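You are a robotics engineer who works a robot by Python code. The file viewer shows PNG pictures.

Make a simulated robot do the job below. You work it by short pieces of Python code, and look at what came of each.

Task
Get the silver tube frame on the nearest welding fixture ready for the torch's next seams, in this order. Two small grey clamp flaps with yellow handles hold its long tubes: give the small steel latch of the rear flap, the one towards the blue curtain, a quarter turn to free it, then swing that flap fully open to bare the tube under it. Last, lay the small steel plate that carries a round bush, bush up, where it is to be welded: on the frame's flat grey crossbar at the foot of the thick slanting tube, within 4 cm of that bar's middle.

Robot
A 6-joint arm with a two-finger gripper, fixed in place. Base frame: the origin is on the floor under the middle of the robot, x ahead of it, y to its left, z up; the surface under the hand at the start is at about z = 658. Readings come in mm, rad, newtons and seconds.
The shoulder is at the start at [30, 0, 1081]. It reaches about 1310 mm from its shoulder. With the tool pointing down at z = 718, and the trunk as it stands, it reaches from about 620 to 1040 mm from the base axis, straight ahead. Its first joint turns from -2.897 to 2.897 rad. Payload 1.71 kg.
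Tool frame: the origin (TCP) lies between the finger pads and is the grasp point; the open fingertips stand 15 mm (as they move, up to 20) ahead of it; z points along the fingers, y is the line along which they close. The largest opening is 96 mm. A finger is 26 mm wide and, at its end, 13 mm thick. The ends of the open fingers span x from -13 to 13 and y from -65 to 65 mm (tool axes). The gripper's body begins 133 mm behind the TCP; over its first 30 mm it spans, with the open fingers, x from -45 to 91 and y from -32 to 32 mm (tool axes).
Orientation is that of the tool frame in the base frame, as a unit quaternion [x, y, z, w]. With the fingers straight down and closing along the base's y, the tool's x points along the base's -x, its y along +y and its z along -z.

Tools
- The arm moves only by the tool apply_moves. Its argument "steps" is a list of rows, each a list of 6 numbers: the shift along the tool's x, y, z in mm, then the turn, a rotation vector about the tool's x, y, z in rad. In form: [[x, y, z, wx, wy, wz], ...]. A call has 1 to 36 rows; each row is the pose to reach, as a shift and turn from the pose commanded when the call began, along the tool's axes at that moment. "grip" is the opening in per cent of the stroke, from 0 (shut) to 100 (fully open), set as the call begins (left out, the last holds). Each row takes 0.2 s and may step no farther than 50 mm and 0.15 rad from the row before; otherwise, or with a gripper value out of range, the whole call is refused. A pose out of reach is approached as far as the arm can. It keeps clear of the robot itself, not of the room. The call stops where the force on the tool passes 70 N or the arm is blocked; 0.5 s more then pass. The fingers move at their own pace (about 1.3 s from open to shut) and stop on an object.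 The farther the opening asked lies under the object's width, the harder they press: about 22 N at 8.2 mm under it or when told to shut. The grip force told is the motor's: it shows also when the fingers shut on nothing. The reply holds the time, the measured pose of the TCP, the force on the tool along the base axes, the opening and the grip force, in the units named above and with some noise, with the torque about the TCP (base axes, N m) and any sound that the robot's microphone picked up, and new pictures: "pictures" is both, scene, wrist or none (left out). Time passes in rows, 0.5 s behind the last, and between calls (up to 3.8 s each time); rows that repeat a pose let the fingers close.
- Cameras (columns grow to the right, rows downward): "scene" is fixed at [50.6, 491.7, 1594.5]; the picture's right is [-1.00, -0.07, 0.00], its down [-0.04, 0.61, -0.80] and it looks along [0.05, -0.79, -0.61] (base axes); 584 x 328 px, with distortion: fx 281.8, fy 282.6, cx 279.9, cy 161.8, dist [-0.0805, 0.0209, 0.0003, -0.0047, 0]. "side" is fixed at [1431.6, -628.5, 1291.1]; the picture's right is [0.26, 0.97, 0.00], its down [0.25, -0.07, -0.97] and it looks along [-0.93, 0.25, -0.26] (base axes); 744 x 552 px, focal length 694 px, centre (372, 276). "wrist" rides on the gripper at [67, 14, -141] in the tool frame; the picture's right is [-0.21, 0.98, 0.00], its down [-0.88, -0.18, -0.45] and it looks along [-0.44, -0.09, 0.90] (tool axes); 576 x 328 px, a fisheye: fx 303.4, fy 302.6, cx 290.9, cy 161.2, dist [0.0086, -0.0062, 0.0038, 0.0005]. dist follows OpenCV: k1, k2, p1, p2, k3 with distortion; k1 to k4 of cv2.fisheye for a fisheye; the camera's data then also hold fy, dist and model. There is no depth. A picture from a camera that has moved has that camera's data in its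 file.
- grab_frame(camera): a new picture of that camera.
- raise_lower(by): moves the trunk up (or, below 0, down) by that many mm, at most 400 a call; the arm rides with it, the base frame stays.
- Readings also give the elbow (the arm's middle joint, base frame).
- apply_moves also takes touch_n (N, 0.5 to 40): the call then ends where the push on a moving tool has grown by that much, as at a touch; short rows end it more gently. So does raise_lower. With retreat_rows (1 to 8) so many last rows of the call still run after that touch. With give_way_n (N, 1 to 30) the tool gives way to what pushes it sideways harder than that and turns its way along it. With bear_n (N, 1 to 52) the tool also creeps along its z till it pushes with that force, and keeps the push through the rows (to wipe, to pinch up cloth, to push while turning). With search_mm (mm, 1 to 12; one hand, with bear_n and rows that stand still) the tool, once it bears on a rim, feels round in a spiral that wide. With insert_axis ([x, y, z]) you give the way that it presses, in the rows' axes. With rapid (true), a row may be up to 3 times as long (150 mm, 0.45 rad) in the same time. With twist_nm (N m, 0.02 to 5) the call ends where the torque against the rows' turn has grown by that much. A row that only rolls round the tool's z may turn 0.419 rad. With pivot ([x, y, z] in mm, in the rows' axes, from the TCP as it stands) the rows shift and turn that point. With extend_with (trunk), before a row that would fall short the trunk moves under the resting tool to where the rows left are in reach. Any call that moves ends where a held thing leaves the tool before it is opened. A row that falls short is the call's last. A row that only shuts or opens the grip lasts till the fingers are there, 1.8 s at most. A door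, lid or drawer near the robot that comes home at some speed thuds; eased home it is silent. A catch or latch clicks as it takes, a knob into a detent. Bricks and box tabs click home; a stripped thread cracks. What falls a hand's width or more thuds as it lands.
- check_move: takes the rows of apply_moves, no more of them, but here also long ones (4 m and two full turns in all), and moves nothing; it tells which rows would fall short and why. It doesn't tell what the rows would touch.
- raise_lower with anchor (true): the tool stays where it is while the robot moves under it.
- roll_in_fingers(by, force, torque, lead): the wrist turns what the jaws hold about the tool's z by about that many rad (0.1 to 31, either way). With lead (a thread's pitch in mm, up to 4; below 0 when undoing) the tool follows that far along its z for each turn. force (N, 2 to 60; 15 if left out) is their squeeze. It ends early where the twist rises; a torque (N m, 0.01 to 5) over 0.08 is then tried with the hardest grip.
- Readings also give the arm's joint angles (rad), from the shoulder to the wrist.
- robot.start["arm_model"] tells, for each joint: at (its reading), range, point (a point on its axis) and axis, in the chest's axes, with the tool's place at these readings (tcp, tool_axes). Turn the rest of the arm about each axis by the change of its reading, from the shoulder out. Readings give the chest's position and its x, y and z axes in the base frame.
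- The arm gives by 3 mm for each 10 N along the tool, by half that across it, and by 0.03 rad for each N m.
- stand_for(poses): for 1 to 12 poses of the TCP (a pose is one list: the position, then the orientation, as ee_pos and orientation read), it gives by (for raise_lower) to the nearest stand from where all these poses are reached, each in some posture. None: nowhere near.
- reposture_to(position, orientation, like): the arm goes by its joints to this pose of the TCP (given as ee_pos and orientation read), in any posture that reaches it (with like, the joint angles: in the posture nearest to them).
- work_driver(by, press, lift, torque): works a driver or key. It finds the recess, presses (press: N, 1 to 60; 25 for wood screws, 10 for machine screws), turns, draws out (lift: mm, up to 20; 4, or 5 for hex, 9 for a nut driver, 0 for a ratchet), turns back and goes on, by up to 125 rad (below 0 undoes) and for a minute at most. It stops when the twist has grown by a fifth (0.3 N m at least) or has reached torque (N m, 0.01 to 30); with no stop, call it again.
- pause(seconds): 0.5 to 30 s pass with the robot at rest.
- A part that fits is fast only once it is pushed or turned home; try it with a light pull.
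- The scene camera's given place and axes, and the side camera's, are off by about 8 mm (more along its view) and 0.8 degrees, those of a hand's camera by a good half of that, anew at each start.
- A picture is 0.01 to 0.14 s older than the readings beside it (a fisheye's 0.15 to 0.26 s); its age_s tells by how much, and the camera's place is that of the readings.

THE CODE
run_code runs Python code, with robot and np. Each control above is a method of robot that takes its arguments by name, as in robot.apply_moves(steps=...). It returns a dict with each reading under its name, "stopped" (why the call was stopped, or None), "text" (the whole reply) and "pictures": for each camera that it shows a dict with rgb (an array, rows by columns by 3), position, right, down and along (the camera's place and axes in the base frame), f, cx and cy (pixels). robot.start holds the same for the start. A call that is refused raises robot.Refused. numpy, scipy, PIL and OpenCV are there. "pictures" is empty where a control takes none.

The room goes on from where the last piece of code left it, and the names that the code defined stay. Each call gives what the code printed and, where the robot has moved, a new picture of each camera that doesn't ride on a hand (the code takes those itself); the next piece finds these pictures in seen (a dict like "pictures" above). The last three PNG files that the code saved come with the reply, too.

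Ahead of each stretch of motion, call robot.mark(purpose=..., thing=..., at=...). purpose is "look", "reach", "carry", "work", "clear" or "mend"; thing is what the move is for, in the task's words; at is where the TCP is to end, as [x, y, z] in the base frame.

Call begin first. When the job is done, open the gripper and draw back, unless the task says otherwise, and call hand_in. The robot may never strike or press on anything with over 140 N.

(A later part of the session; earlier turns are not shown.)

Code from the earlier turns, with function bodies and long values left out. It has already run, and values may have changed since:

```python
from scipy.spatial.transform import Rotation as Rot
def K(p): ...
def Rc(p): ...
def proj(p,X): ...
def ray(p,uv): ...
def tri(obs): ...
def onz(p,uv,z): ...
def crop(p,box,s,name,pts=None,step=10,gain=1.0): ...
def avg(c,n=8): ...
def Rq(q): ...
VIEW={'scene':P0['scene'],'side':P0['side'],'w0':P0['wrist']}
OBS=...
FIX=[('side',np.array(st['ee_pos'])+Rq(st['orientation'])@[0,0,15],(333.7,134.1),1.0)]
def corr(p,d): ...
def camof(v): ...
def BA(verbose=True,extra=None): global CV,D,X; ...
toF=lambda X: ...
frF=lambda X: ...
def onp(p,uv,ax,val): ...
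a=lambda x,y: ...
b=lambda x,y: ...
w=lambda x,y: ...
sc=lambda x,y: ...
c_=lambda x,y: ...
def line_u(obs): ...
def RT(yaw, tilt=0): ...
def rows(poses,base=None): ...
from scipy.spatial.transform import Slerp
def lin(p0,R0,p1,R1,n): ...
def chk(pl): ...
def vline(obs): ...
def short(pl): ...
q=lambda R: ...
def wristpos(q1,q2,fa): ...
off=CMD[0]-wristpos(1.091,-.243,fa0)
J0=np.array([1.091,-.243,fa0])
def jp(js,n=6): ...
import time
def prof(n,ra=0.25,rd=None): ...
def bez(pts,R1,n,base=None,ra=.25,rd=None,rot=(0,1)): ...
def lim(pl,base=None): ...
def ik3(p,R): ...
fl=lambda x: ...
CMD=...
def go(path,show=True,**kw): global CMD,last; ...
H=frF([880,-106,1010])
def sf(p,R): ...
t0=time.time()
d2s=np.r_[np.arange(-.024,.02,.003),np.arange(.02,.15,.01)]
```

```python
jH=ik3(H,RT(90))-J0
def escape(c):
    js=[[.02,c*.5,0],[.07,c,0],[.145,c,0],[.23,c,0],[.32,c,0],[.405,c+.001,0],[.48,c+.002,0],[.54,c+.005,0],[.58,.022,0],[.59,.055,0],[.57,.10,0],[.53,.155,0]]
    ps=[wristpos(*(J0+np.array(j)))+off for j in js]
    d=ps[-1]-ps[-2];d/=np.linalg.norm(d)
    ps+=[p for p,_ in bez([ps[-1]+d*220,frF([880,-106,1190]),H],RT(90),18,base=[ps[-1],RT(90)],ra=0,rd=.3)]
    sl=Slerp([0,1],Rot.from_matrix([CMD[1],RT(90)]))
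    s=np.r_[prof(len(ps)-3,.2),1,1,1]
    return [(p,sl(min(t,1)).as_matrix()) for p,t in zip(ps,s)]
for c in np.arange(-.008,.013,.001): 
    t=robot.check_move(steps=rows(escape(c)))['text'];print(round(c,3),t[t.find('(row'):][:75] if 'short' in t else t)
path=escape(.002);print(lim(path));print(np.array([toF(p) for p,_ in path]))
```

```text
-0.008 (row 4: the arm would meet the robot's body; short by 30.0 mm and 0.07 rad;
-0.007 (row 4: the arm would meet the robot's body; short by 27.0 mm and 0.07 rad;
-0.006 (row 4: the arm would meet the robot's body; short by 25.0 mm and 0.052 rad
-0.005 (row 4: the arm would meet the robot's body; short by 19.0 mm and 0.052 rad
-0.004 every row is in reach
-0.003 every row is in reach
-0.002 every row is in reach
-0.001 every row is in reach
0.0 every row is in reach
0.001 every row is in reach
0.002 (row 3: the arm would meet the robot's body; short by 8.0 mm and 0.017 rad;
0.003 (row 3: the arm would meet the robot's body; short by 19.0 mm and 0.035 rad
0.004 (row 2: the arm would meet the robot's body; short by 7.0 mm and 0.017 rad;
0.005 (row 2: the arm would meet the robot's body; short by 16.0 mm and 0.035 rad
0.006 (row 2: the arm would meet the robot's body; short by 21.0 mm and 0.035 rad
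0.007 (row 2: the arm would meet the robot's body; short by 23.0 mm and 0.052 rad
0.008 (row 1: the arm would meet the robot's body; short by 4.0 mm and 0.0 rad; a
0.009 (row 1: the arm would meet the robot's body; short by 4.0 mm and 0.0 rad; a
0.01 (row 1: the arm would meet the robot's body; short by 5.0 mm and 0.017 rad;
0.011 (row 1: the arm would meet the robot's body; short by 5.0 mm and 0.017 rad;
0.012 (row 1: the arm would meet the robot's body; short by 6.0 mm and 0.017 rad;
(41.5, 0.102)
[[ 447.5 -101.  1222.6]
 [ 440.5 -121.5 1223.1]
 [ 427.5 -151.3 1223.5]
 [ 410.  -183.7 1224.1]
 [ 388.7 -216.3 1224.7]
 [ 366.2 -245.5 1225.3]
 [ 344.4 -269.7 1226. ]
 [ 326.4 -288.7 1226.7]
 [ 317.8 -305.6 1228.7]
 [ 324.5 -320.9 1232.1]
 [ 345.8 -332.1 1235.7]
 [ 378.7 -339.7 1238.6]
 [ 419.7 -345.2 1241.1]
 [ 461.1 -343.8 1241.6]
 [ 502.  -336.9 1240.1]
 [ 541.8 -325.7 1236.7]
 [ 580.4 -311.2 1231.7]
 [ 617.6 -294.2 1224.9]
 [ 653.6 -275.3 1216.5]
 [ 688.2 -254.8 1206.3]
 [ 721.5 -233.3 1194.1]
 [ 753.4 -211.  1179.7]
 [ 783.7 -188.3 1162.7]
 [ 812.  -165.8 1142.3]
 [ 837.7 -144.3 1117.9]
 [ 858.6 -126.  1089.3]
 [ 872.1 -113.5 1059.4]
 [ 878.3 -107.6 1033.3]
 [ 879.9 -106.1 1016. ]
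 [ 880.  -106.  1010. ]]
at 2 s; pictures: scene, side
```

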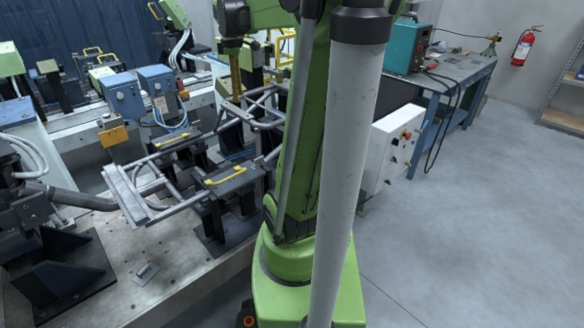

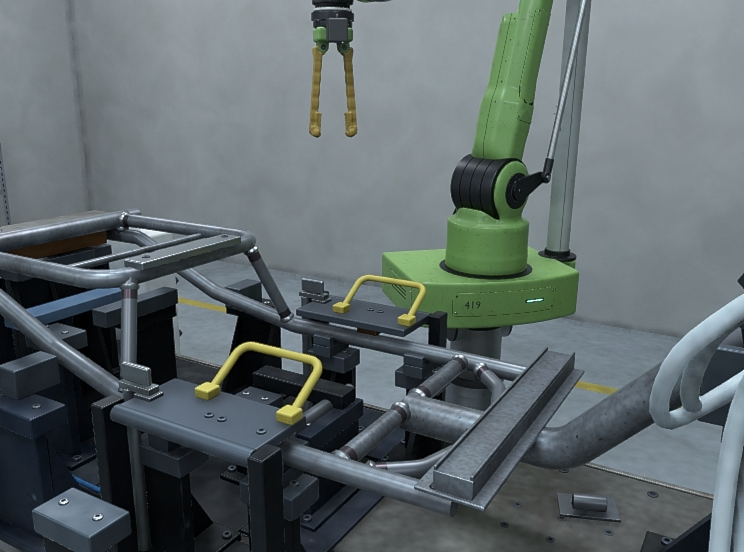

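```python
robot.mark(purpose='reach',thing='latch of the rear flap',at=fl(frF([881,-112,934]).round()))
r=go(escape(-.0015))
w2=avg('wrist');crop(w2,(0,0,576,328),3,'a.png',step=20)
```

```text
time: 8.4
ee_pos: [549.1, -698.7, 1008.9]
orientation: [0.924, 0.381, 0.001, -0.003]
wrist_force: [-0.2, -0.6, 0.4]
moment: [-0.03, 0.0, 0.02]
opening: 43.7
finger_force: 0.0
joint angles: [0.951, 0.737, 0.0, 1.974, 0.016, 1.567, 1.408]
elbow: [226.6, -272.8, 1450.3]
joints allow a turn about the tool's z of: [1.571, -4.363]
trunk travel left (down, up): [-248.0, 142.0]
chest position: [16.9, -0.6, 1080.3]
chest axes: [[0.9999, -0.0001, -0.0157], [0.0001, 1.0, 0.0001], [0.0157, -0.0001, 0.9999]]
F [ 882.3 -105.8 1008.9] aim [ 880. -106. 1010.] rot err [ 0.004  0.005 -0.003] force F [ 0.3 -0.6  0.4]
at 8 s; pictures: scene, side, a.png
```

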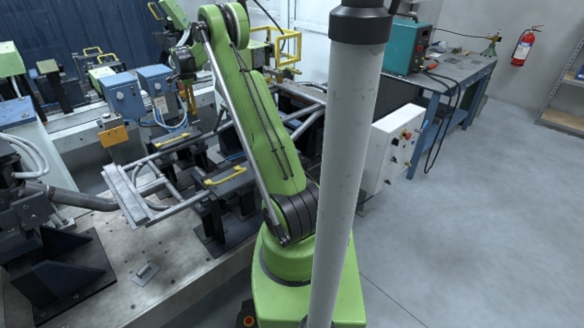

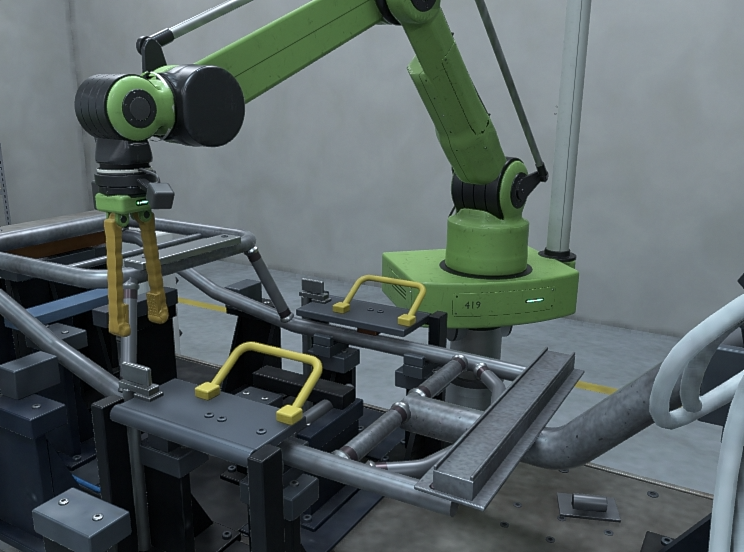

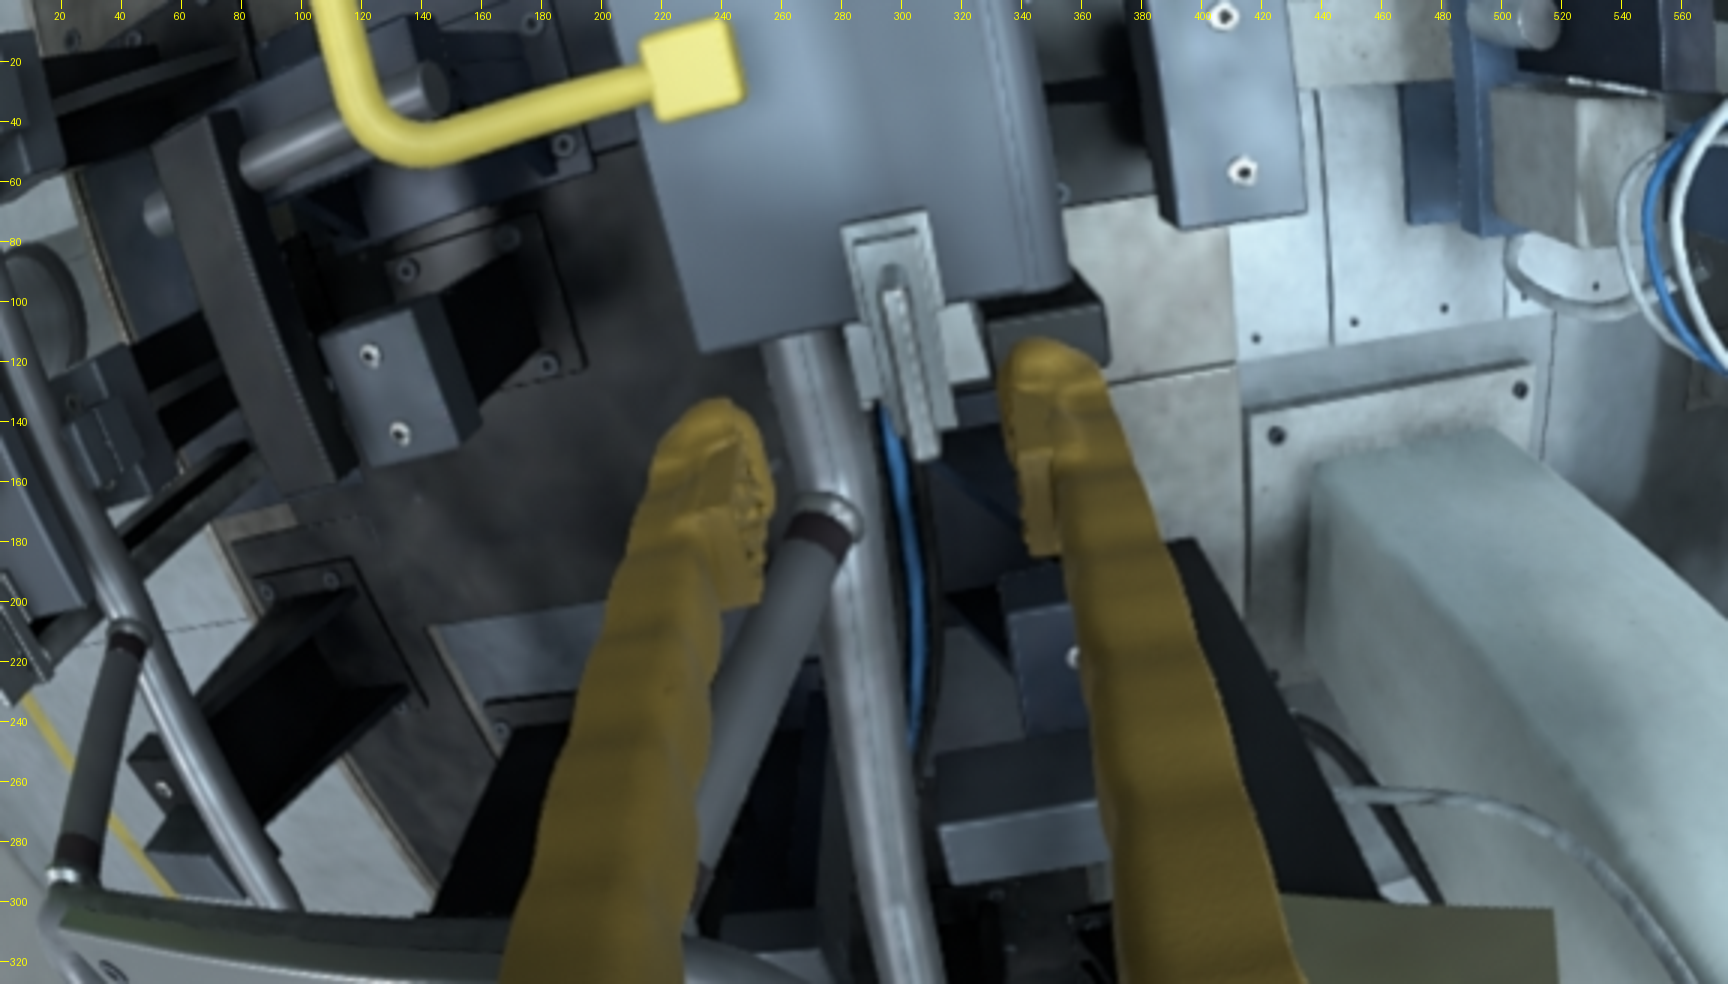

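```python
s2v=avg('side')
crop(w2,(200,0,380,170),7,'a.png')
crop(s2v,(85,280,215,420),9,'b.png')
crop(w2,(265,60,345,160),12,'c.png',step=5)
```

```text
at 8 s; pictures: a.png, b.png, c.png
```

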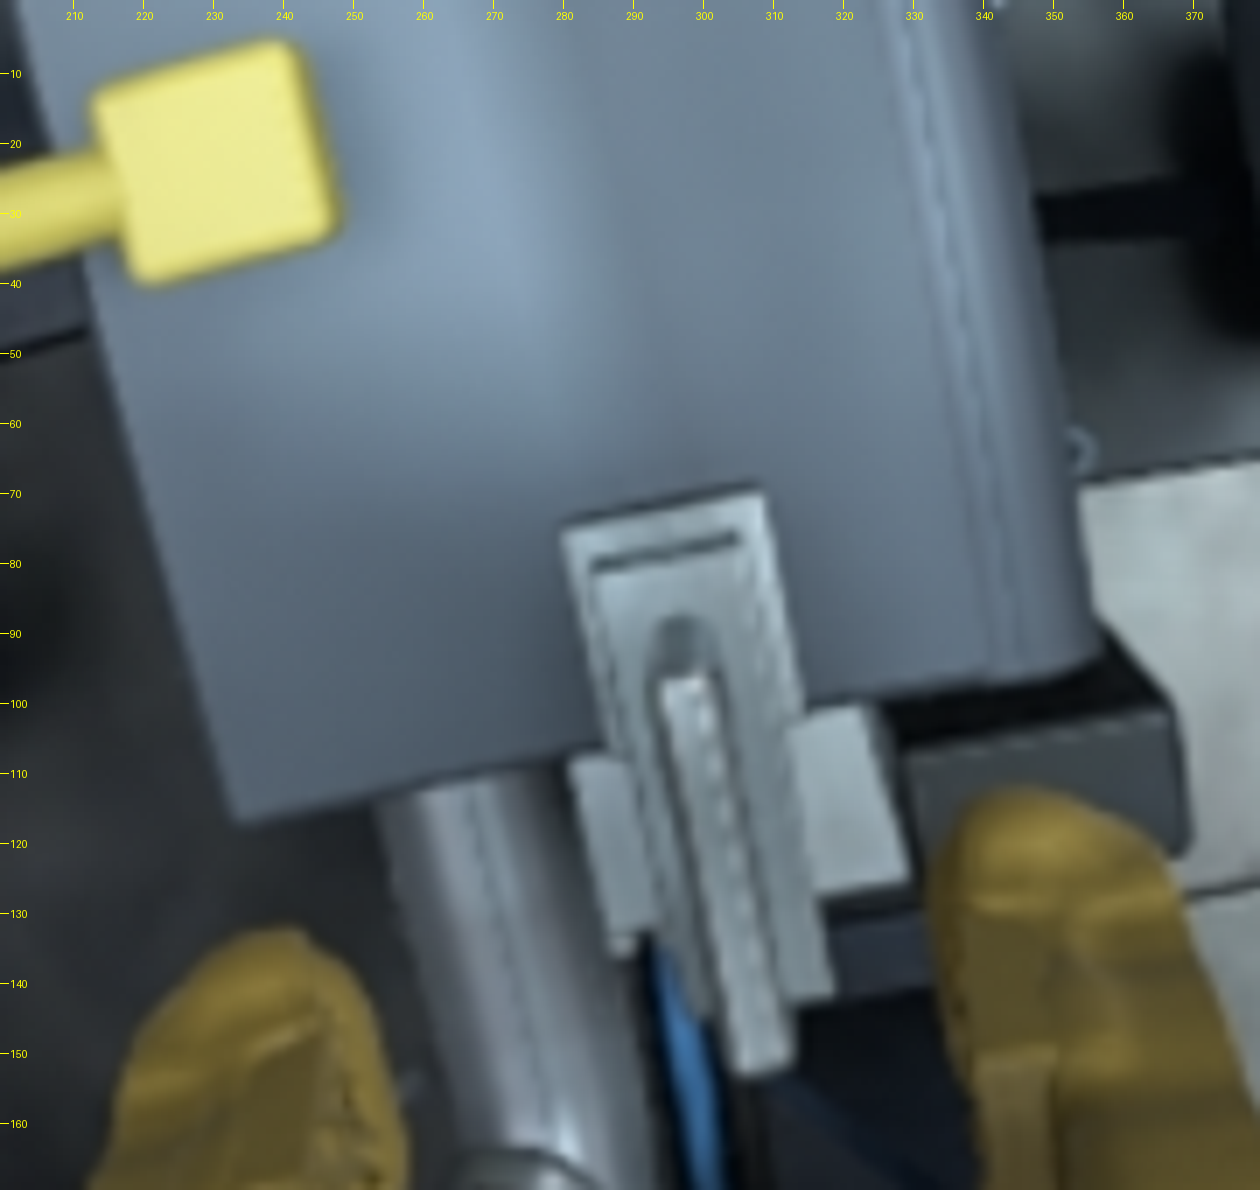

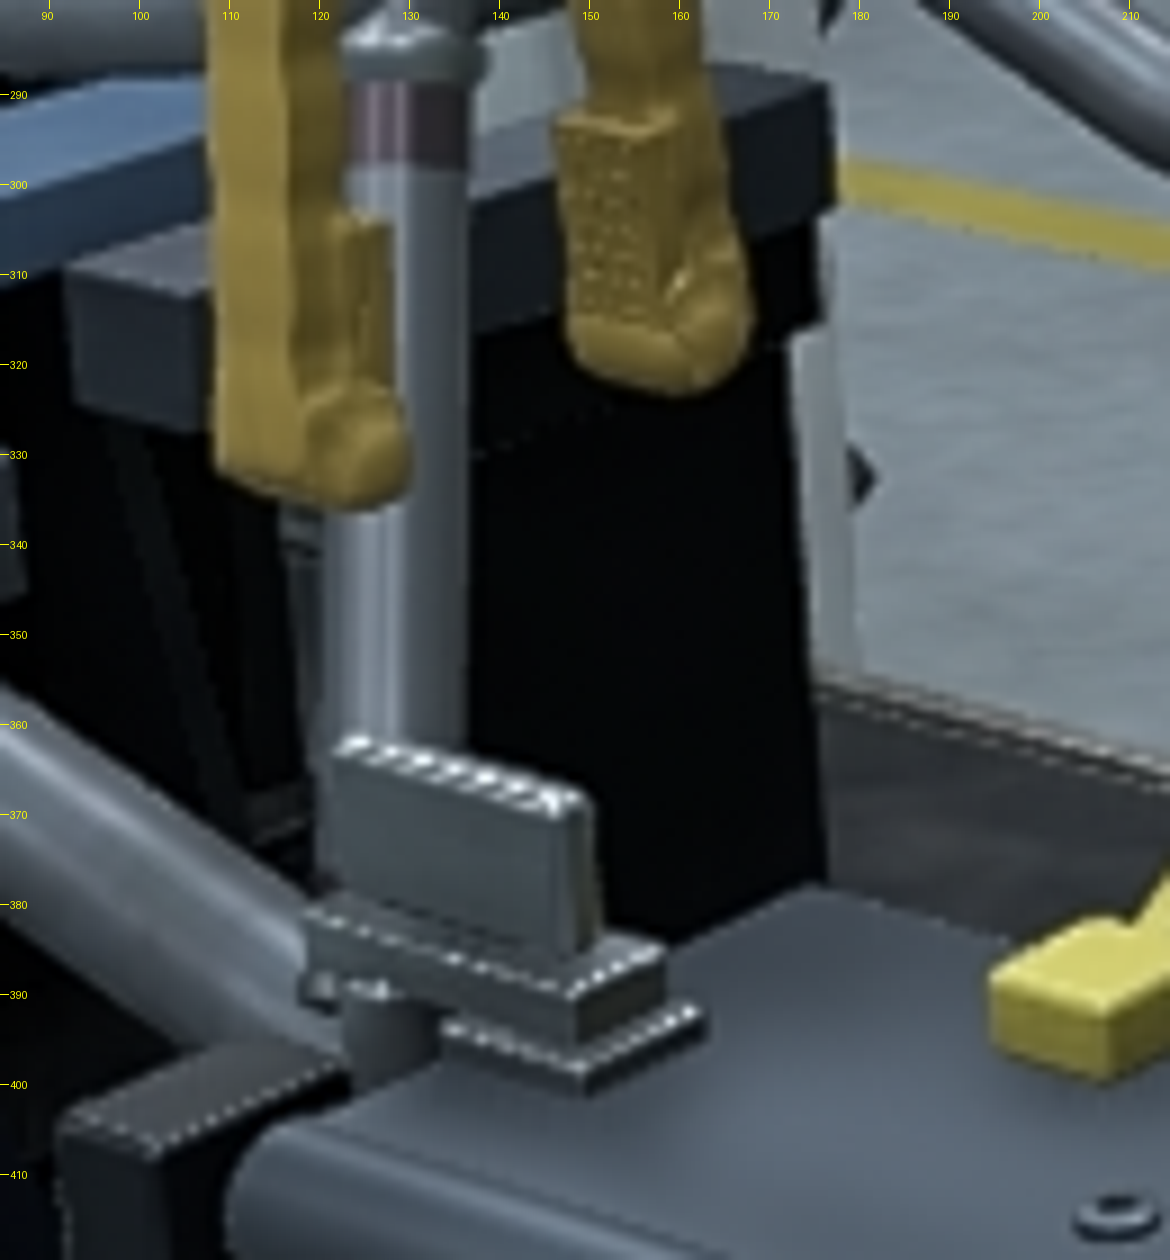

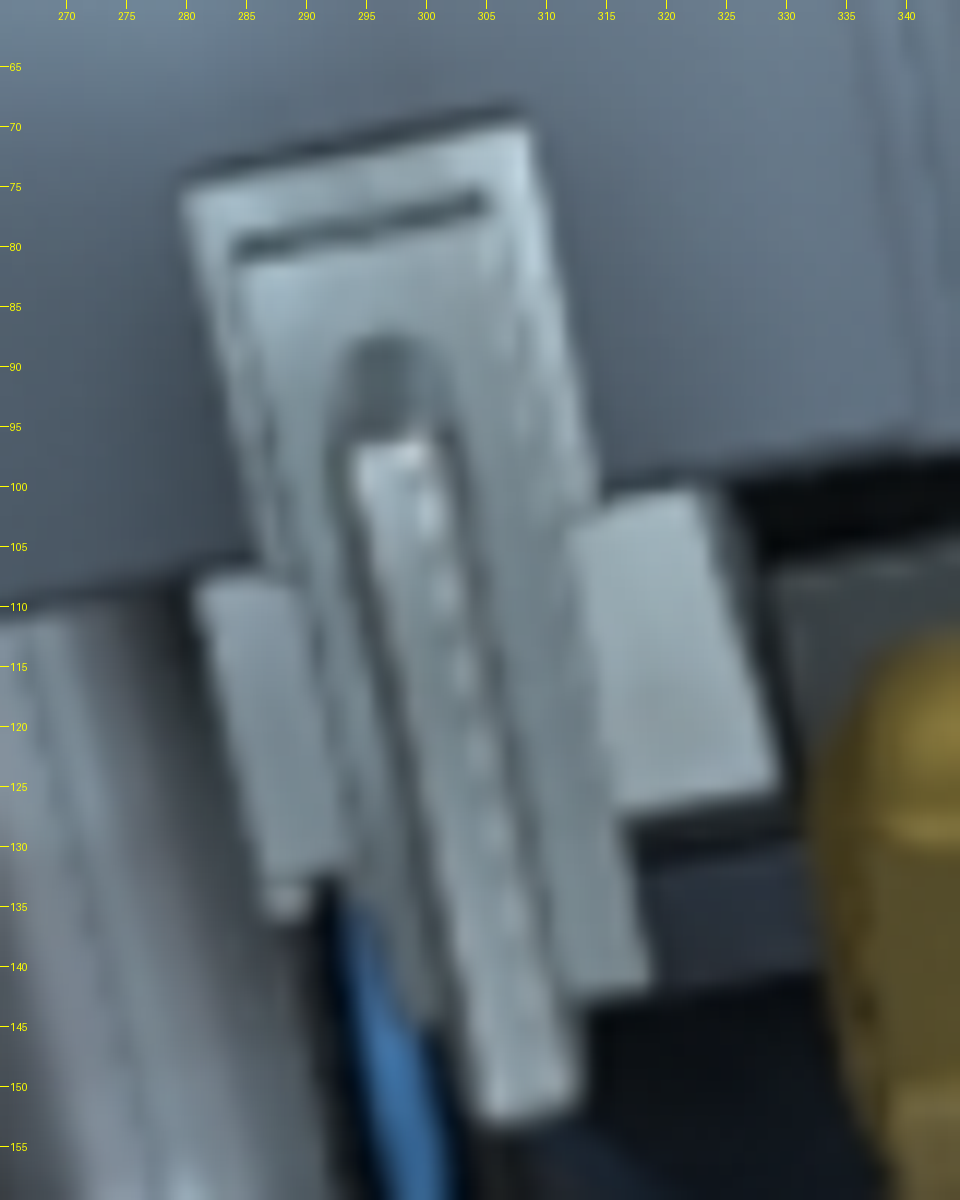

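```python
VIEW['w2']=w2
OBS['rfA']['w2']=(230.2,22.4)
OBS.update({'rc1':{'w2':(233.4,117.1),'side':(175,377.5)},
'sp1':{'w2':(279.6,75.3),'side':(162.5,392)},'sp2':{'w2':(308.3,69.7),'side':(149.3,398.5)},
'lb1':{'w2':(284.3,81.3),'side':(158.2,385.3)},'lb2':{'w2':(305.2,77.3),'side':(148.3,390)},'lb3':{'w2':(318.7,141.3),'side':(118.2,380.8)},
'fin1':{'w2':(297.3,96),'side':(148.7,368.2)},'fin2':{'w2':(308.3,152.8),'side':(122.7,361.7)},
'bk1':{'w2':(413.9,56.8),'side':(63.3,501)},'bk2':{'w2':(407.6,5),'side':(97.3,516.7)},
'k1':{'w2':(122.8,118),'w0':(220,127.7)},'k2':{'w2':(132.8,144),'w0':(236.7,137.2)},
})
OBS['k1']['w0'],OBS['k2']['w0']=OBS['k2']['w0'],OBS['k1']['w0']
OBS['h2']['w2']=(37.5,323.5)
p=np.array(r['ee_pos']);R=Rq(r['orientation'])
FIX.append(('side',p+R@[0,0,19],(138.5,328.3),1.5))
BA()
S=CV['side'];C=CV['scene'];W=CV['w0'];W2=CV['w2']
for n in X: print(n,toF(X[n]))
print(proj(S,[p+R@[0,29,19],p+R@[0,-29,19]]))
```

```text
497.48112324491024
[[-6.0614 -1.1253  5.311  -0.0216 -0.0032  0.006 ]
 [-1.0022  7.2702 16.4254 -0.0023  0.0008  0.0013]
 [-2.609   6.2204  3.9764 -0.0035  0.0073  0.0095]]
rs1 [ 630.5 -620.7  906.9] {'side': [0.3, 0.1], 'w0': [-0.4, 0.0], 'scene': [0.1, -0.5]}
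rs2 [ 643.3 -606.4  906.5] {'side': [0.2, 0.1], 'w0': [-0.4, 0.2], 'scene': [0.3, 0.0]}
rs3 [ 686.2 -564.4  906.2] {'side': [0.1, 0.0], 'w0': [-0.3, 0.3], 'scene': [0.3, 0.5]}
rfA [ 573.8 -620.8  918.1] {'side': [-0.4, 0.1], 'w0': [-0.5, -0.3], 'w2': [-0.3, -0.3]}
rfB [ 665.  -528.9  917.2] {'side': [-0.0, -0.0], 'w0': [0.0, -0.0]}
fs1 [ 284.5 -330.4  910.7] {'side': [0.1, 0.2], 'w0': [0.0, -0.1], 'scene': [-0.1, -0.5]}
fs2 [ 298.3 -316.4  910.6] {'side': [-0.1, -0.0], 'w0': [0.0, -0.1], 'scene': [-0.5, 0.0]}
fs3 [ 341.3 -273.9  907.3] {'w0': [-0.0, -0.0], 'scene': [-0.1, -0.0]}
ffA [ 280.8 -382.9  921.8] {'side': [-0.3, -0.0], 'w0': [0.1, -0.0], 'scene': [-0.2, 0.1]}
ffB [ 371.9 -291.8  920.6] {'side': [-0.4, 0.0], 'w0': [0.4, 0.1], 'scene': [0.1, 0.2]}
fc1 [ 245.3 -456.2  907.8] {'side': [0.1, 0.1], 'w0': [-0.1, 0.1], 'scene': [0.3, -0.1]}
h1 [ 262.1 -574.8 1049.5] {'side': [0.4, 0.2], 'w0': [-0.3, 0.1], 'scene': [-0.0, 0.2]}
h2 [ 369.2 -608.  1077.9] {'side': [59.1, -23.8], 'w0': [32.7, 0.0], 'w2': [3.6, 0.3]}
T0 [ 370.8 -138.4  658.7] {'w0': [-0.0, -0.0], 'scene': [-0.1, 0.0]}
T1 [473.1 -37.5 655.6] {'side': [0.1, -0.3], 'w0': [-0.4, 0.1], 'scene': [-0.1, 0.1]}
T2 [573.9  64.5 655.4] {'w0': [-0.1, 0.2], 'scene': [0.2, 0.0], 'side': [0.1, -0.2]}
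cb1 [567.6 -75.8 880.2] {'side': [-0.2, -0.1], 'scene': [-0.3, 0.3]}
cb2 [ 856.4 -362.8  878.7] {'side': [-0.1, -0.0], 'scene': [-0.2, 0.2]}
cb3 [ 800.5 -417.1  879.5] {'side': [-0.0, -0.0], 'scene': [-0.0, 0.0], 'w0': [-0.0, -0.0]}
pl1 [537.5 -86.7 659.6] {'side': [-0.2, 0.1], 'scene': [0.3, 0.1], 'w0': [0.5, 0.3]}
pl2 [572.6  -7.8 659.7] {'side': [0.0, 0.1], 'scene': [0.2, -0.3], 'w0': [0.3, -0.0]}
pl3 [626.2 -29.6 658.7] {'side': [-0.0, -0.0], 'scene': [-0.0, 0.0]}
t3 [ 546.9 -160.8  656.1] {'side': [0.0, -0.1], 'scene': [-0.0, -0.1]}
t4 [ 588.7 -202.7  655.7] {'side': [0.0, -0.1], 'scene': [-0.1, -0.2]}
t5 [644.9 -62.  655.5] {'side': [0.1, -0.1], 'scene': [-0.0, -0.2]}
rc1 [ 505.1 -661.6  906.5] {'w2': [-0.2, -0.1], 'side': [-0.4, 0.0]}
sp1 [ 557.3 -675.5  909.7] {'w2': [0.1, 0.1], 'side': [0.2, -0.0]}
sp2 [ 573.7 -691.6  909.9] {'w2': [-0.2, -0.1], 'side': [-0.4, -0.0]}
lb1 [ 557.  -680.5  919.3] {'w2': [-0.1, -0.1], 'side': [-0.2, 0.0]}
lb2 [ 568.4 -692.   919.1] {'w2': [-0.1, -0.1], 'side': [-0.2, -0.0]}
lb3 [ 531.  -730.8  920.2] {'w2': [-0.1, -0.1], 'side': [-0.3, -0.1]}
fin1 [ 557.7 -691.6  944.2] {'w2': [-0.4, -0.3], 'side': [-1.4, -0.0]}
fin2 [ 526.  -723.1  943.7] {'w2': [0.1, 0.1], 'side': [0.2, 0.0]}
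bk1 [ 646.1 -788.5  825.6] {'w2': [0.4, 0.3], 'side': [0.4, 0.1]}
bk2 [ 687.5 -747.6  825.2] {'w2': [0.2, 0.1], 'side': [0.2, 0.0]}
k1 [ 385.2 -530.7  807.2] {'w2': [-0.0, -0.1], 'w0': [-0.1, -0.0]}
k2 [ 358.4 -558.2  807.6] {'w2': [-0.0, -0.1], 'w0': [-0.1, -0.0]}
rs1 [884.7   7.  906.9]
rs2 [883.7  26.1 906.5]
rs3 [884.3  86.1 906.2]
rfA [844.7 -33.2 918.1]
rfB [844.2  96.2 917.2]
fs1 [434.8 -32.4 910.7]
fs2 [434.7 -12.8 910.6]
fs3 [435.   47.7 907.3]
ffA [469.3 -72.2 921.8]
ffB [469.4  56.6 920.6]
fc1 [ 496.1 -149.1  907.8]
h1 [ 591.8 -221.2 1049.5]
h2 [ 690.9 -168.9 1077.9]
T0 [360.1 164.4 658.7]
T1 [361.  308.  655.6]
T2 [360.2 451.4 655.4]
cb1 [455.  347.8 880.2]
cb2 [862.1 349.  878.7]
cb3 [861.  271.1 879.5]
pl1 [441.4 318.8 659.6]
pl2 [410.4 399.4 659.7]
pl3 [463.7 421.8 658.7]
t3 [500.4 273.  656.1]
t4 [559.6 273.  655.7]
t5 [499.9 412.2 655.5]
rc1 [ 825.  -110.6  906.5]
sp1 [871.7 -83.6 909.7]
sp2 [894.7 -83.4 909.9]
lb1 [875.  -87.3 919.3]
lb2 [891.3 -87.4 919.1]
lb3 [ 892.3 -141.3  920.2]
fin1 [883.4 -94.6 944.2]
fin2 [ 883.3 -139.4  943.7]
bk1 [1014.4 -100.7  825.6]
bk2 [1014.7  -42.5  825.2]
k1 [ 647.6 -102.8  807.2]
k2 [ 648.2 -141.3  807.6]
[[120.02479043 339.01708436]
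 [156.49256612 325.48887019]]
at 8 s; pictures: none, as the robot has not moved
```

```python
OBS['h1']['w2']=OBS['h2'].pop('w2')
def extra(Xs,d):
    z=lambda n:Xs[n][2]
    return [(z('cb1')-z('cb2'))/1.5,(z('cb2')-z('cb3'))/1,(z('h1')-z('h2'))/1,(z('T0')-z('T2'))/1.5,(z('rfA')-z('rfB'))/.7,(z('ffA')-z('ffB'))/.7]
BA(extra=extra)
S=CV['side'];C=CV['scene'];W=CV['w0'];W2=CV['w2']
for n in X: print(n,toF(X[n]))
print(proj(S,[p+R@[0,29,19],p+R@[0,-29,19]]))
for uv in [(280.5,108),(322.5,100),(329.2,125.3),(286,133),(288.3,134.5)]: print('bracket',onp(W2,uv,2,904),onp(W2,uv,2,890))
```

```text
20.21276554666288
[[-1.1331  0.2001  1.7998 -0.0186  0.0012 -0.0032]
 [-5.0017  0.1754 13.1045  0.0054 -0.0038  0.0087]
 [-2.672   1.5878  1.6251  0.0058  0.004   0.0052]]
rs1 [ 633.1 -620.8  906.6] {'side': [0.1, 0.1], 'w0': [-0.1, -0.1], 'scene': [-0.1, -0.5]}
rs2 [ 646.  -606.5  906.4] {'side': [0.1, 0.0], 'w0': [-0.1, 0.1], 'scene': [0.1, -0.0]}
rs3 [ 689.2 -564.5  906.8] {'side': [0.0, -0.0], 'w0': [-0.1, 0.2], 'scene': [0.1, 0.4]}
rfA [ 576.9 -620.2  917.7] {'side': [-0.1, -0.1], 'w0': [0.2, 0.0], 'w2': [0.0, 0.0]}
rfB [ 668.  -528.9  917.8] {'side': [-0.1, 0.0], 'w0': [0.1, -0.1]}
fs1 [ 285.  -328.1  908. ] {'side': [0.2, 0.1], 'w0': [-0.1, -0.1], 'scene': [-0.0, -0.5]}
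fs2 [ 298.9 -314.1  908.2] {'side': [0.0, -0.1], 'w0': [-0.1, -0.1], 'scene': [-0.4, 0.1]}
fs3 [ 342.2 -271.3  906. ] {'w0': [-0.0, -0.0], 'scene': [-0.0, -0.0]}
ffA [ 281. -381.  919.] {'side': [-0.2, -0.1], 'w0': [0.1, 0.0], 'scene': [-0.1, 0.2]}
ffB [ 372.9 -289.6  919. ] {'side': [-0.2, 0.0], 'w0': [0.2, 0.1], 'scene': [0.2, 0.3]}
fc1 [ 245.3 -454.7  904. ] {'side': [0.0, 0.0], 'w0': [0.0, 0.1], 'scene': [0.4, -0.0]}
h1 [ 260.7 -574.8 1045.9] {'side': [0.1, -0.0], 'w0': [0.1, 0.1], 'scene': [0.1, 0.2], 'w2': [0.1, 0.2]}
h2 [ 379.9 -694.3 1045.8] {'side': [0.0, -0.0], 'w0': [-0.0, 0.0]}
T0 [ 374.5 -134.5  657.3] {'w0': [-0.0, -0.0], 'scene': [-0.0, 0.0]}
T1 [477.5 -33.3 655.6] {'side': [0.1, -0.3], 'w0': [-0.4, 0.1], 'scene': [-0.1, 0.1]}
T2 [578.8  68.8 657. ] {'w0': [-0.1, 0.2], 'scene': [0.1, 0.0], 'side': [0.1, -0.2]}
cb1 [570.1 -73.3 881.7] {'side': [-0.1, -0.0], 'scene': [-0.2, 0.2]}
cb2 [ 860.  -362.5  881.8] {'side': [-0.1, -0.0], 'scene': [-0.2, 0.1]}
cb3 [ 804.1 -416.8  881.9] {'side': [0.1, 0.0], 'scene': [-0.1, -0.1], 'w0': [-0.2, -0.2]}
pl1 [542.1 -83.  660. ] {'side': [-0.2, 0.1], 'scene': [0.2, 0.1], 'w0': [0.5, 0.3]}
pl2 [577.5  -3.8 661. ] {'side': [0.1, 0.1], 'scene': [0.2, -0.3], 'w0': [0.3, -0.1]}
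pl3 [631.1 -25.8 660.2] {'side': [-0.0, -0.0], 'scene': [-0.0, 0.0]}
t3 [ 551.4 -157.4  656.2] {'side': [0.0, -0.1], 'scene': [-0.0, -0.1]}
t4 [ 593.3 -199.5  656. ] {'side': [0.0, -0.1], 'scene': [-0.1, -0.1]}
t5 [649.7 -58.3 656.8] {'side': [0.0, -0.0], 'scene': [0.0, -0.1]}
rc1 [ 507.2 -660.8  904.6] {'w2': [-0.1, -0.0], 'side': [-0.1, 0.0]}
sp1 [ 560.  -675.   908.4] {'w2': [0.2, 0.1], 'side': [0.5, -0.0]}
sp2 [ 576.5 -691.2  908.7] {'w2': [-0.1, -0.1], 'side': [-0.2, -0.0]}
lb1 [ 559.7 -679.9  918.1] {'w2': [0.1, 0.1], 'side': [0.2, 0.0]}
lb2 [ 571.2 -691.5  917.9] {'w2': [0.1, 0.1], 'side': [0.1, 0.0]}
lb3 [ 533.1 -730.8  918.3] {'w2': [-0.1, -0.1], 'side': [-0.3, -0.1]}
fin1 [ 560.5 -690.8  943. ] {'w2': [-0.3, -0.2], 'side': [-0.8, -0.0]}
fin2 [ 528.1 -722.9  941.8] {'w2': [0.2, 0.1], 'side': [0.4, 0.1]}
bk1 [ 648.7 -788.9  824.3] {'w2': [-0.1, -0.1], 'side': [-0.1, -0.0]}
bk2 [ 690.2 -747.8  824.3] {'w2': [-0.1, -0.1], 'side': [-0.1, -0.0]}
k1 [ 386.7 -529.6  805. ] {'w2': [-0.0, -0.1], 'w0': [-0.1, -0.0]}
k2 [ 359.5 -557.2  805.6] {'w2': [-0.0, -0.1], 'w0': [-0.1, -0.0]}
rs1 [886.6   8.7 906.6]
rs2 [885.7  27.9 906.4]
rs3 [886.5  88.2 906.8]
rfA [846.5 -30.7 917.7]
rfB [846.3  98.3 917.8]
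fs1 [433.5 -30.5 908. ]
fs2 [433.4 -10.8 908.2]
fs3 [433.8  50.1 906. ]
ffA [468.1 -70.7 919. ]
ffB [468.5  58.9 919. ]
fc1 [ 494.9 -148.1  904. ]
h1 [ 590.8 -222.1 1045.9]
h2 [ 759.6 -222.3 1045.8]
T0 [359.9 169.7 657.3]
T1 [361.2 314.1 655.6]
T2 [360.6 458.  657. ]
cb1 [454.9 351.3 881.7]
cb2 [864.4 351.8 881.8]
cb3 [863.3 273.9 881.9]
pl1 [442.  324.6 660. ]
pl2 [411.  405.6 661. ]
pl3 [464.5 428.  660.2]
t3 [501.2 278.6 656.2]
t4 [560.6 278.4 656. ]
t5 [500.6 418.2 656.8]
rc1 [ 825.9 -108.6  904.6]
sp1 [873.3 -81.3 908.4]
sp2 [896.4 -81.1 908.7]
lb1 [876.5 -85.  918.1]
lb2 [892.9 -85.1 917.9]
lb3 [ 893.7 -139.8  918.3]
fin1 [884.8 -92.1 943. ]
fin2 [ 884.6 -137.8  941.8]
bk1 [1016.5  -99.1  824.3]
bk2 [1016.8  -40.7  824.3]
k1 [ 648. -101.  805.]
k2 [ 648.2 -139.8  805.6]
[[120.38325298 337.46418892]
 [156.64134807 323.93755744]]
bracket [ 867.4 -109.5  904. ] [ 865.9 -113.4  890. ]
bracket [ 903.3 -109.5  904. ] [ 903.9 -113.5  890. ]
bracket [ 905.2 -133.   904. ] [ 905.9 -138.2  890. ]
bracket [ 867.2 -132.7  904. ] [ 865.7 -137.9  890. ]
bracket [ 868.9 -134.5  904. ] [ 867.4 -139.8  890. ]
at 8 s; pictures: none, as the robot has not moved
```

```python
for uv in [(122.3,395),(133,395),(126.8,430),(139.5,430),(132.5,495),(145,495)]: print(uv,onp(S,uv,0,884.8))
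print('bar',line_u([(S,a(1030,167)),(S,a(1280,226)),(W,c_(520,289)),(W,c_(720,380)),(C,sc(575,212)),(W2,(111.5,5)),(W2,(115,20))]))
for uv in [(341,96),(329.5,30),(356,93),(346.5,30)]: print('hinge',onp(W2,uv,2,904.6),onp(W2,uv,2,897))
for uv in [a(120,575),a(130,603),a(940,888),a(1296,582),a(1296,635),a(10,513),a(75,530),a(200,470),a(950,830),a(1030,855),a(1143,770)]: print(np.round(uv,1),onp(S,uv,1,-108.6),onp(S,uv,1,109),onp(S,uv,2,908))
S2=corr(s2v,D[1])
th=np.linspace(0,2*np.pi,16,endpoint=False)
pts=[frF([922+9*np.cos(t),u,896.5+9*np.sin(t)]) for t in th for u in (-108.6,109)]+[frF([884.8,-125,z]) for z in range(760,945,10)]
crop(S2,(85,340,335,500),6,'a.png',pts=pts,gain=1.5)
```

```text
(122.3, 395) [ 884.8 -144.9  893.5]
(133, 395) [ 884.8 -124.1  898.5]
(126.8, 430) [ 884.8 -142.4  843.3]
(139.5, 430) [ 884.8 -117.5  850.1]
(132.5, 495) [ 884.8 -142.9  744.9]
(145, 495) [ 884.8 -117.8  753.2]
bar (array([774.8, 954.4]), array([ 0.8,  0.6,  0.2, -0.7,  1.2, -0.4, -0.6]))
hinge [ 919.2 -108.8  904.6] [ 920.  -110.9  897. ]
hinge [919.1 -52.9 904.6] [919.9 -53.3 897. ]
hinge [ 932.1 -108.4  904.6] [ 933.3 -110.5  897. ]
hinge [932.5 -55.1 904.6] [933.7 -55.6 897. ]
[109.5 415.3] [ 935.5 -108.6  895.2] [1103.1  109.  1023.5] [952.2 -86.9 908. ]
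[111.2 420. ] [ 933.7 -108.6  888.2] [1101.9  109.  1018.7] [959.3 -75.6 908. ]
[246.2 467.5] [ 689.9 -108.6  698.5] [937.7 109.  891. ] [959.6 128.2 908. ]
[305.5 416.5] [ 526.2 -108.6  717.6] [827.5 109.  903.9] [834.3 113.8 908. ]
[305.5 425.3] [ 526.6 -108.6  700.4] [827.9 109.  892.3] [852.5 126.8 908. ]
[ 91.2 405. ] [ 959.6 -108.6  919. ] [1119.3  109.  1039.5] [ 944.9 -128.6  908. ]
[102.  407.8] [ 945.  -108.6  909.3] [1109.5  109.  1032.9] [ 943.3 -110.9  908. ]
[122.8 397.8] [ 913.5 -108.6  909.8] [1088.3  109.  1033.3] [ 910.9 -111.8  908. ]
[247.8 457.8] [ 684.9 -108.6  713.3] [934.4 109.  901. ] [943.7 117.1 908. ]
[261.2 462. ] [ 652.5 -108.6  689.7] [912.6 109.  885.1] [943.1 134.5 908. ]
[280.  447.8] [ 601.8 -108.6  691.4] [878.4 109.  886.2] [909.4 133.3 908. ]
at 8 s; pictures: a.png
```

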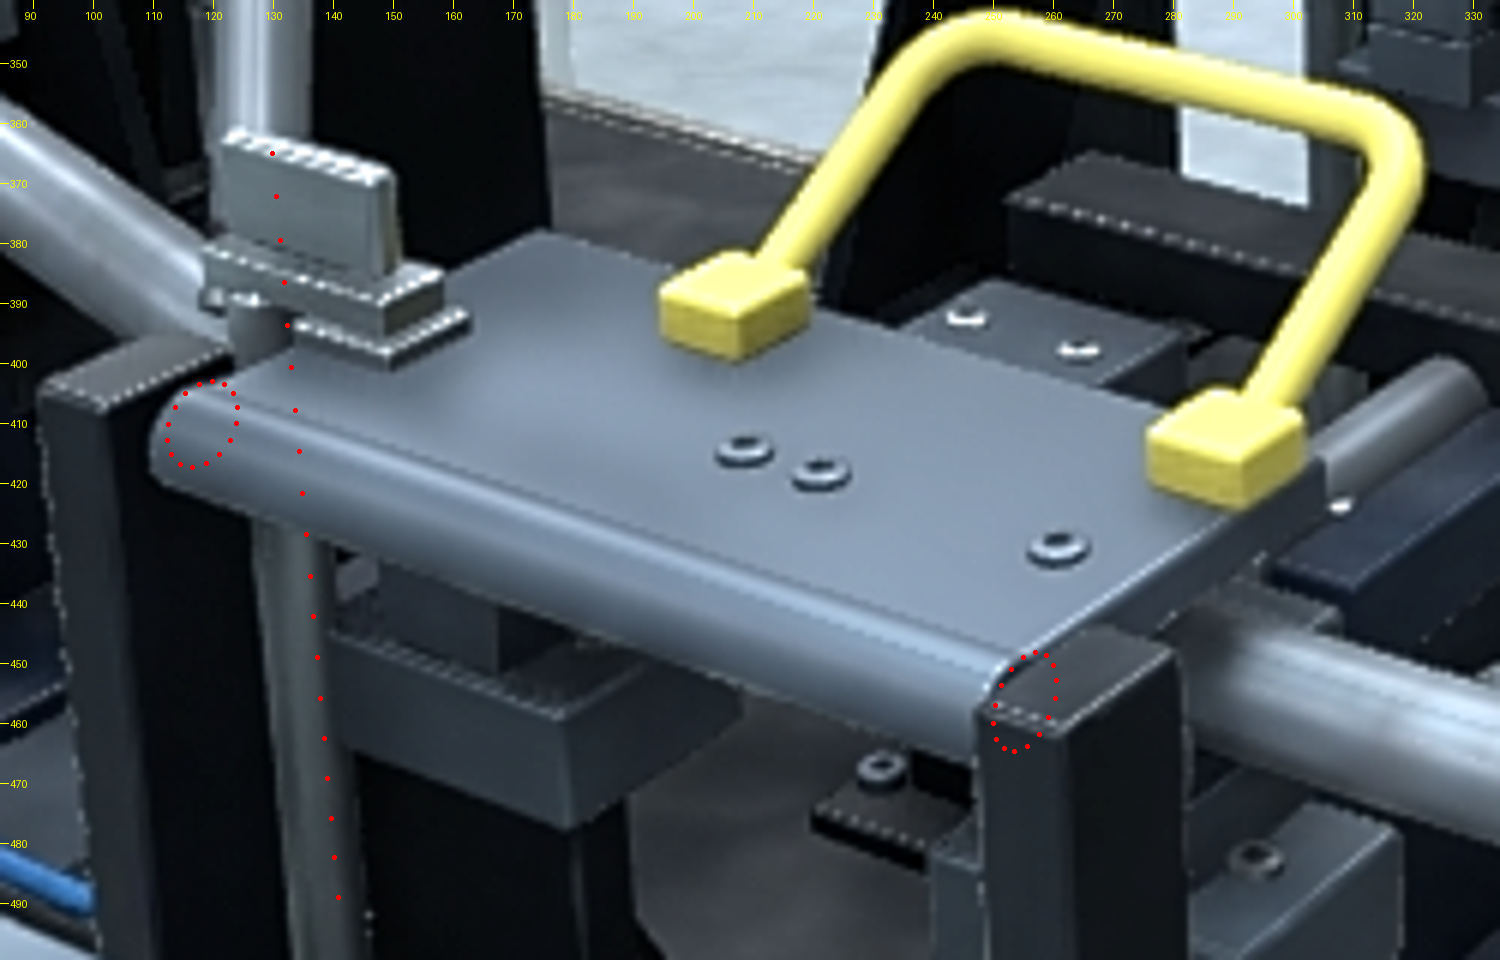

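```python
def sync():
    global CMD
    CMD=[np.array(last['ee_pos'],float),Rq(last['orientation'])]
sync()
G=frF([884.8,-124,941])
robot.mark(purpose='reach',thing='latch of the rear flap',at=fl(G.round()))
path=bez([frF([884.8,-124,985]),G],RT(90),7,ra=.3,rd=.5);print(lim(path),short(path))
r=go(path,grip=24)
w3=avg('wrist',4);s3=avg('side',4)
crop(w3,(200,70,400,250),6,'a.png');crop(s3,(85,300,215,420),9,'b.png')
```

```text
(14.4, 0.001) ok
time: 10.1
ee_pos: [537.9, -712.1, 942.1]
orientation: [0.924, 0.382, 0.002, 0.001]
wrist_force: [-0.5, 0.3, 0.2]
moment: [0.0, 0.0, -0.01]
opening: 22.6
finger_force: 0.0
joint angles: [0.97, 0.805, 0.0, 2.077, 0.017, 1.557, 1.388]
elbow: [232.4, -299.0, 1427.2]
joints allow a turn about the tool's z of: [1.571, -4.363]
trunk travel left (down, up): [-248.0, 142.0]
chest position: [16.9, -0.6, 1080.3]
chest axes: [[0.9999, -0.0001, -0.0157], [0.0001, 1.0, 0.0001], [0.0157, -0.0001, 0.9999]]
F [ 883.9 -123.2  942.1] aim [ 884.8 -124.   941. ] rot err [ 0.003 -0.003 -0.001] force F [-0.6 -0.1  0.2]
at 10 s; pictures: scene, side, a.png, b.png
```

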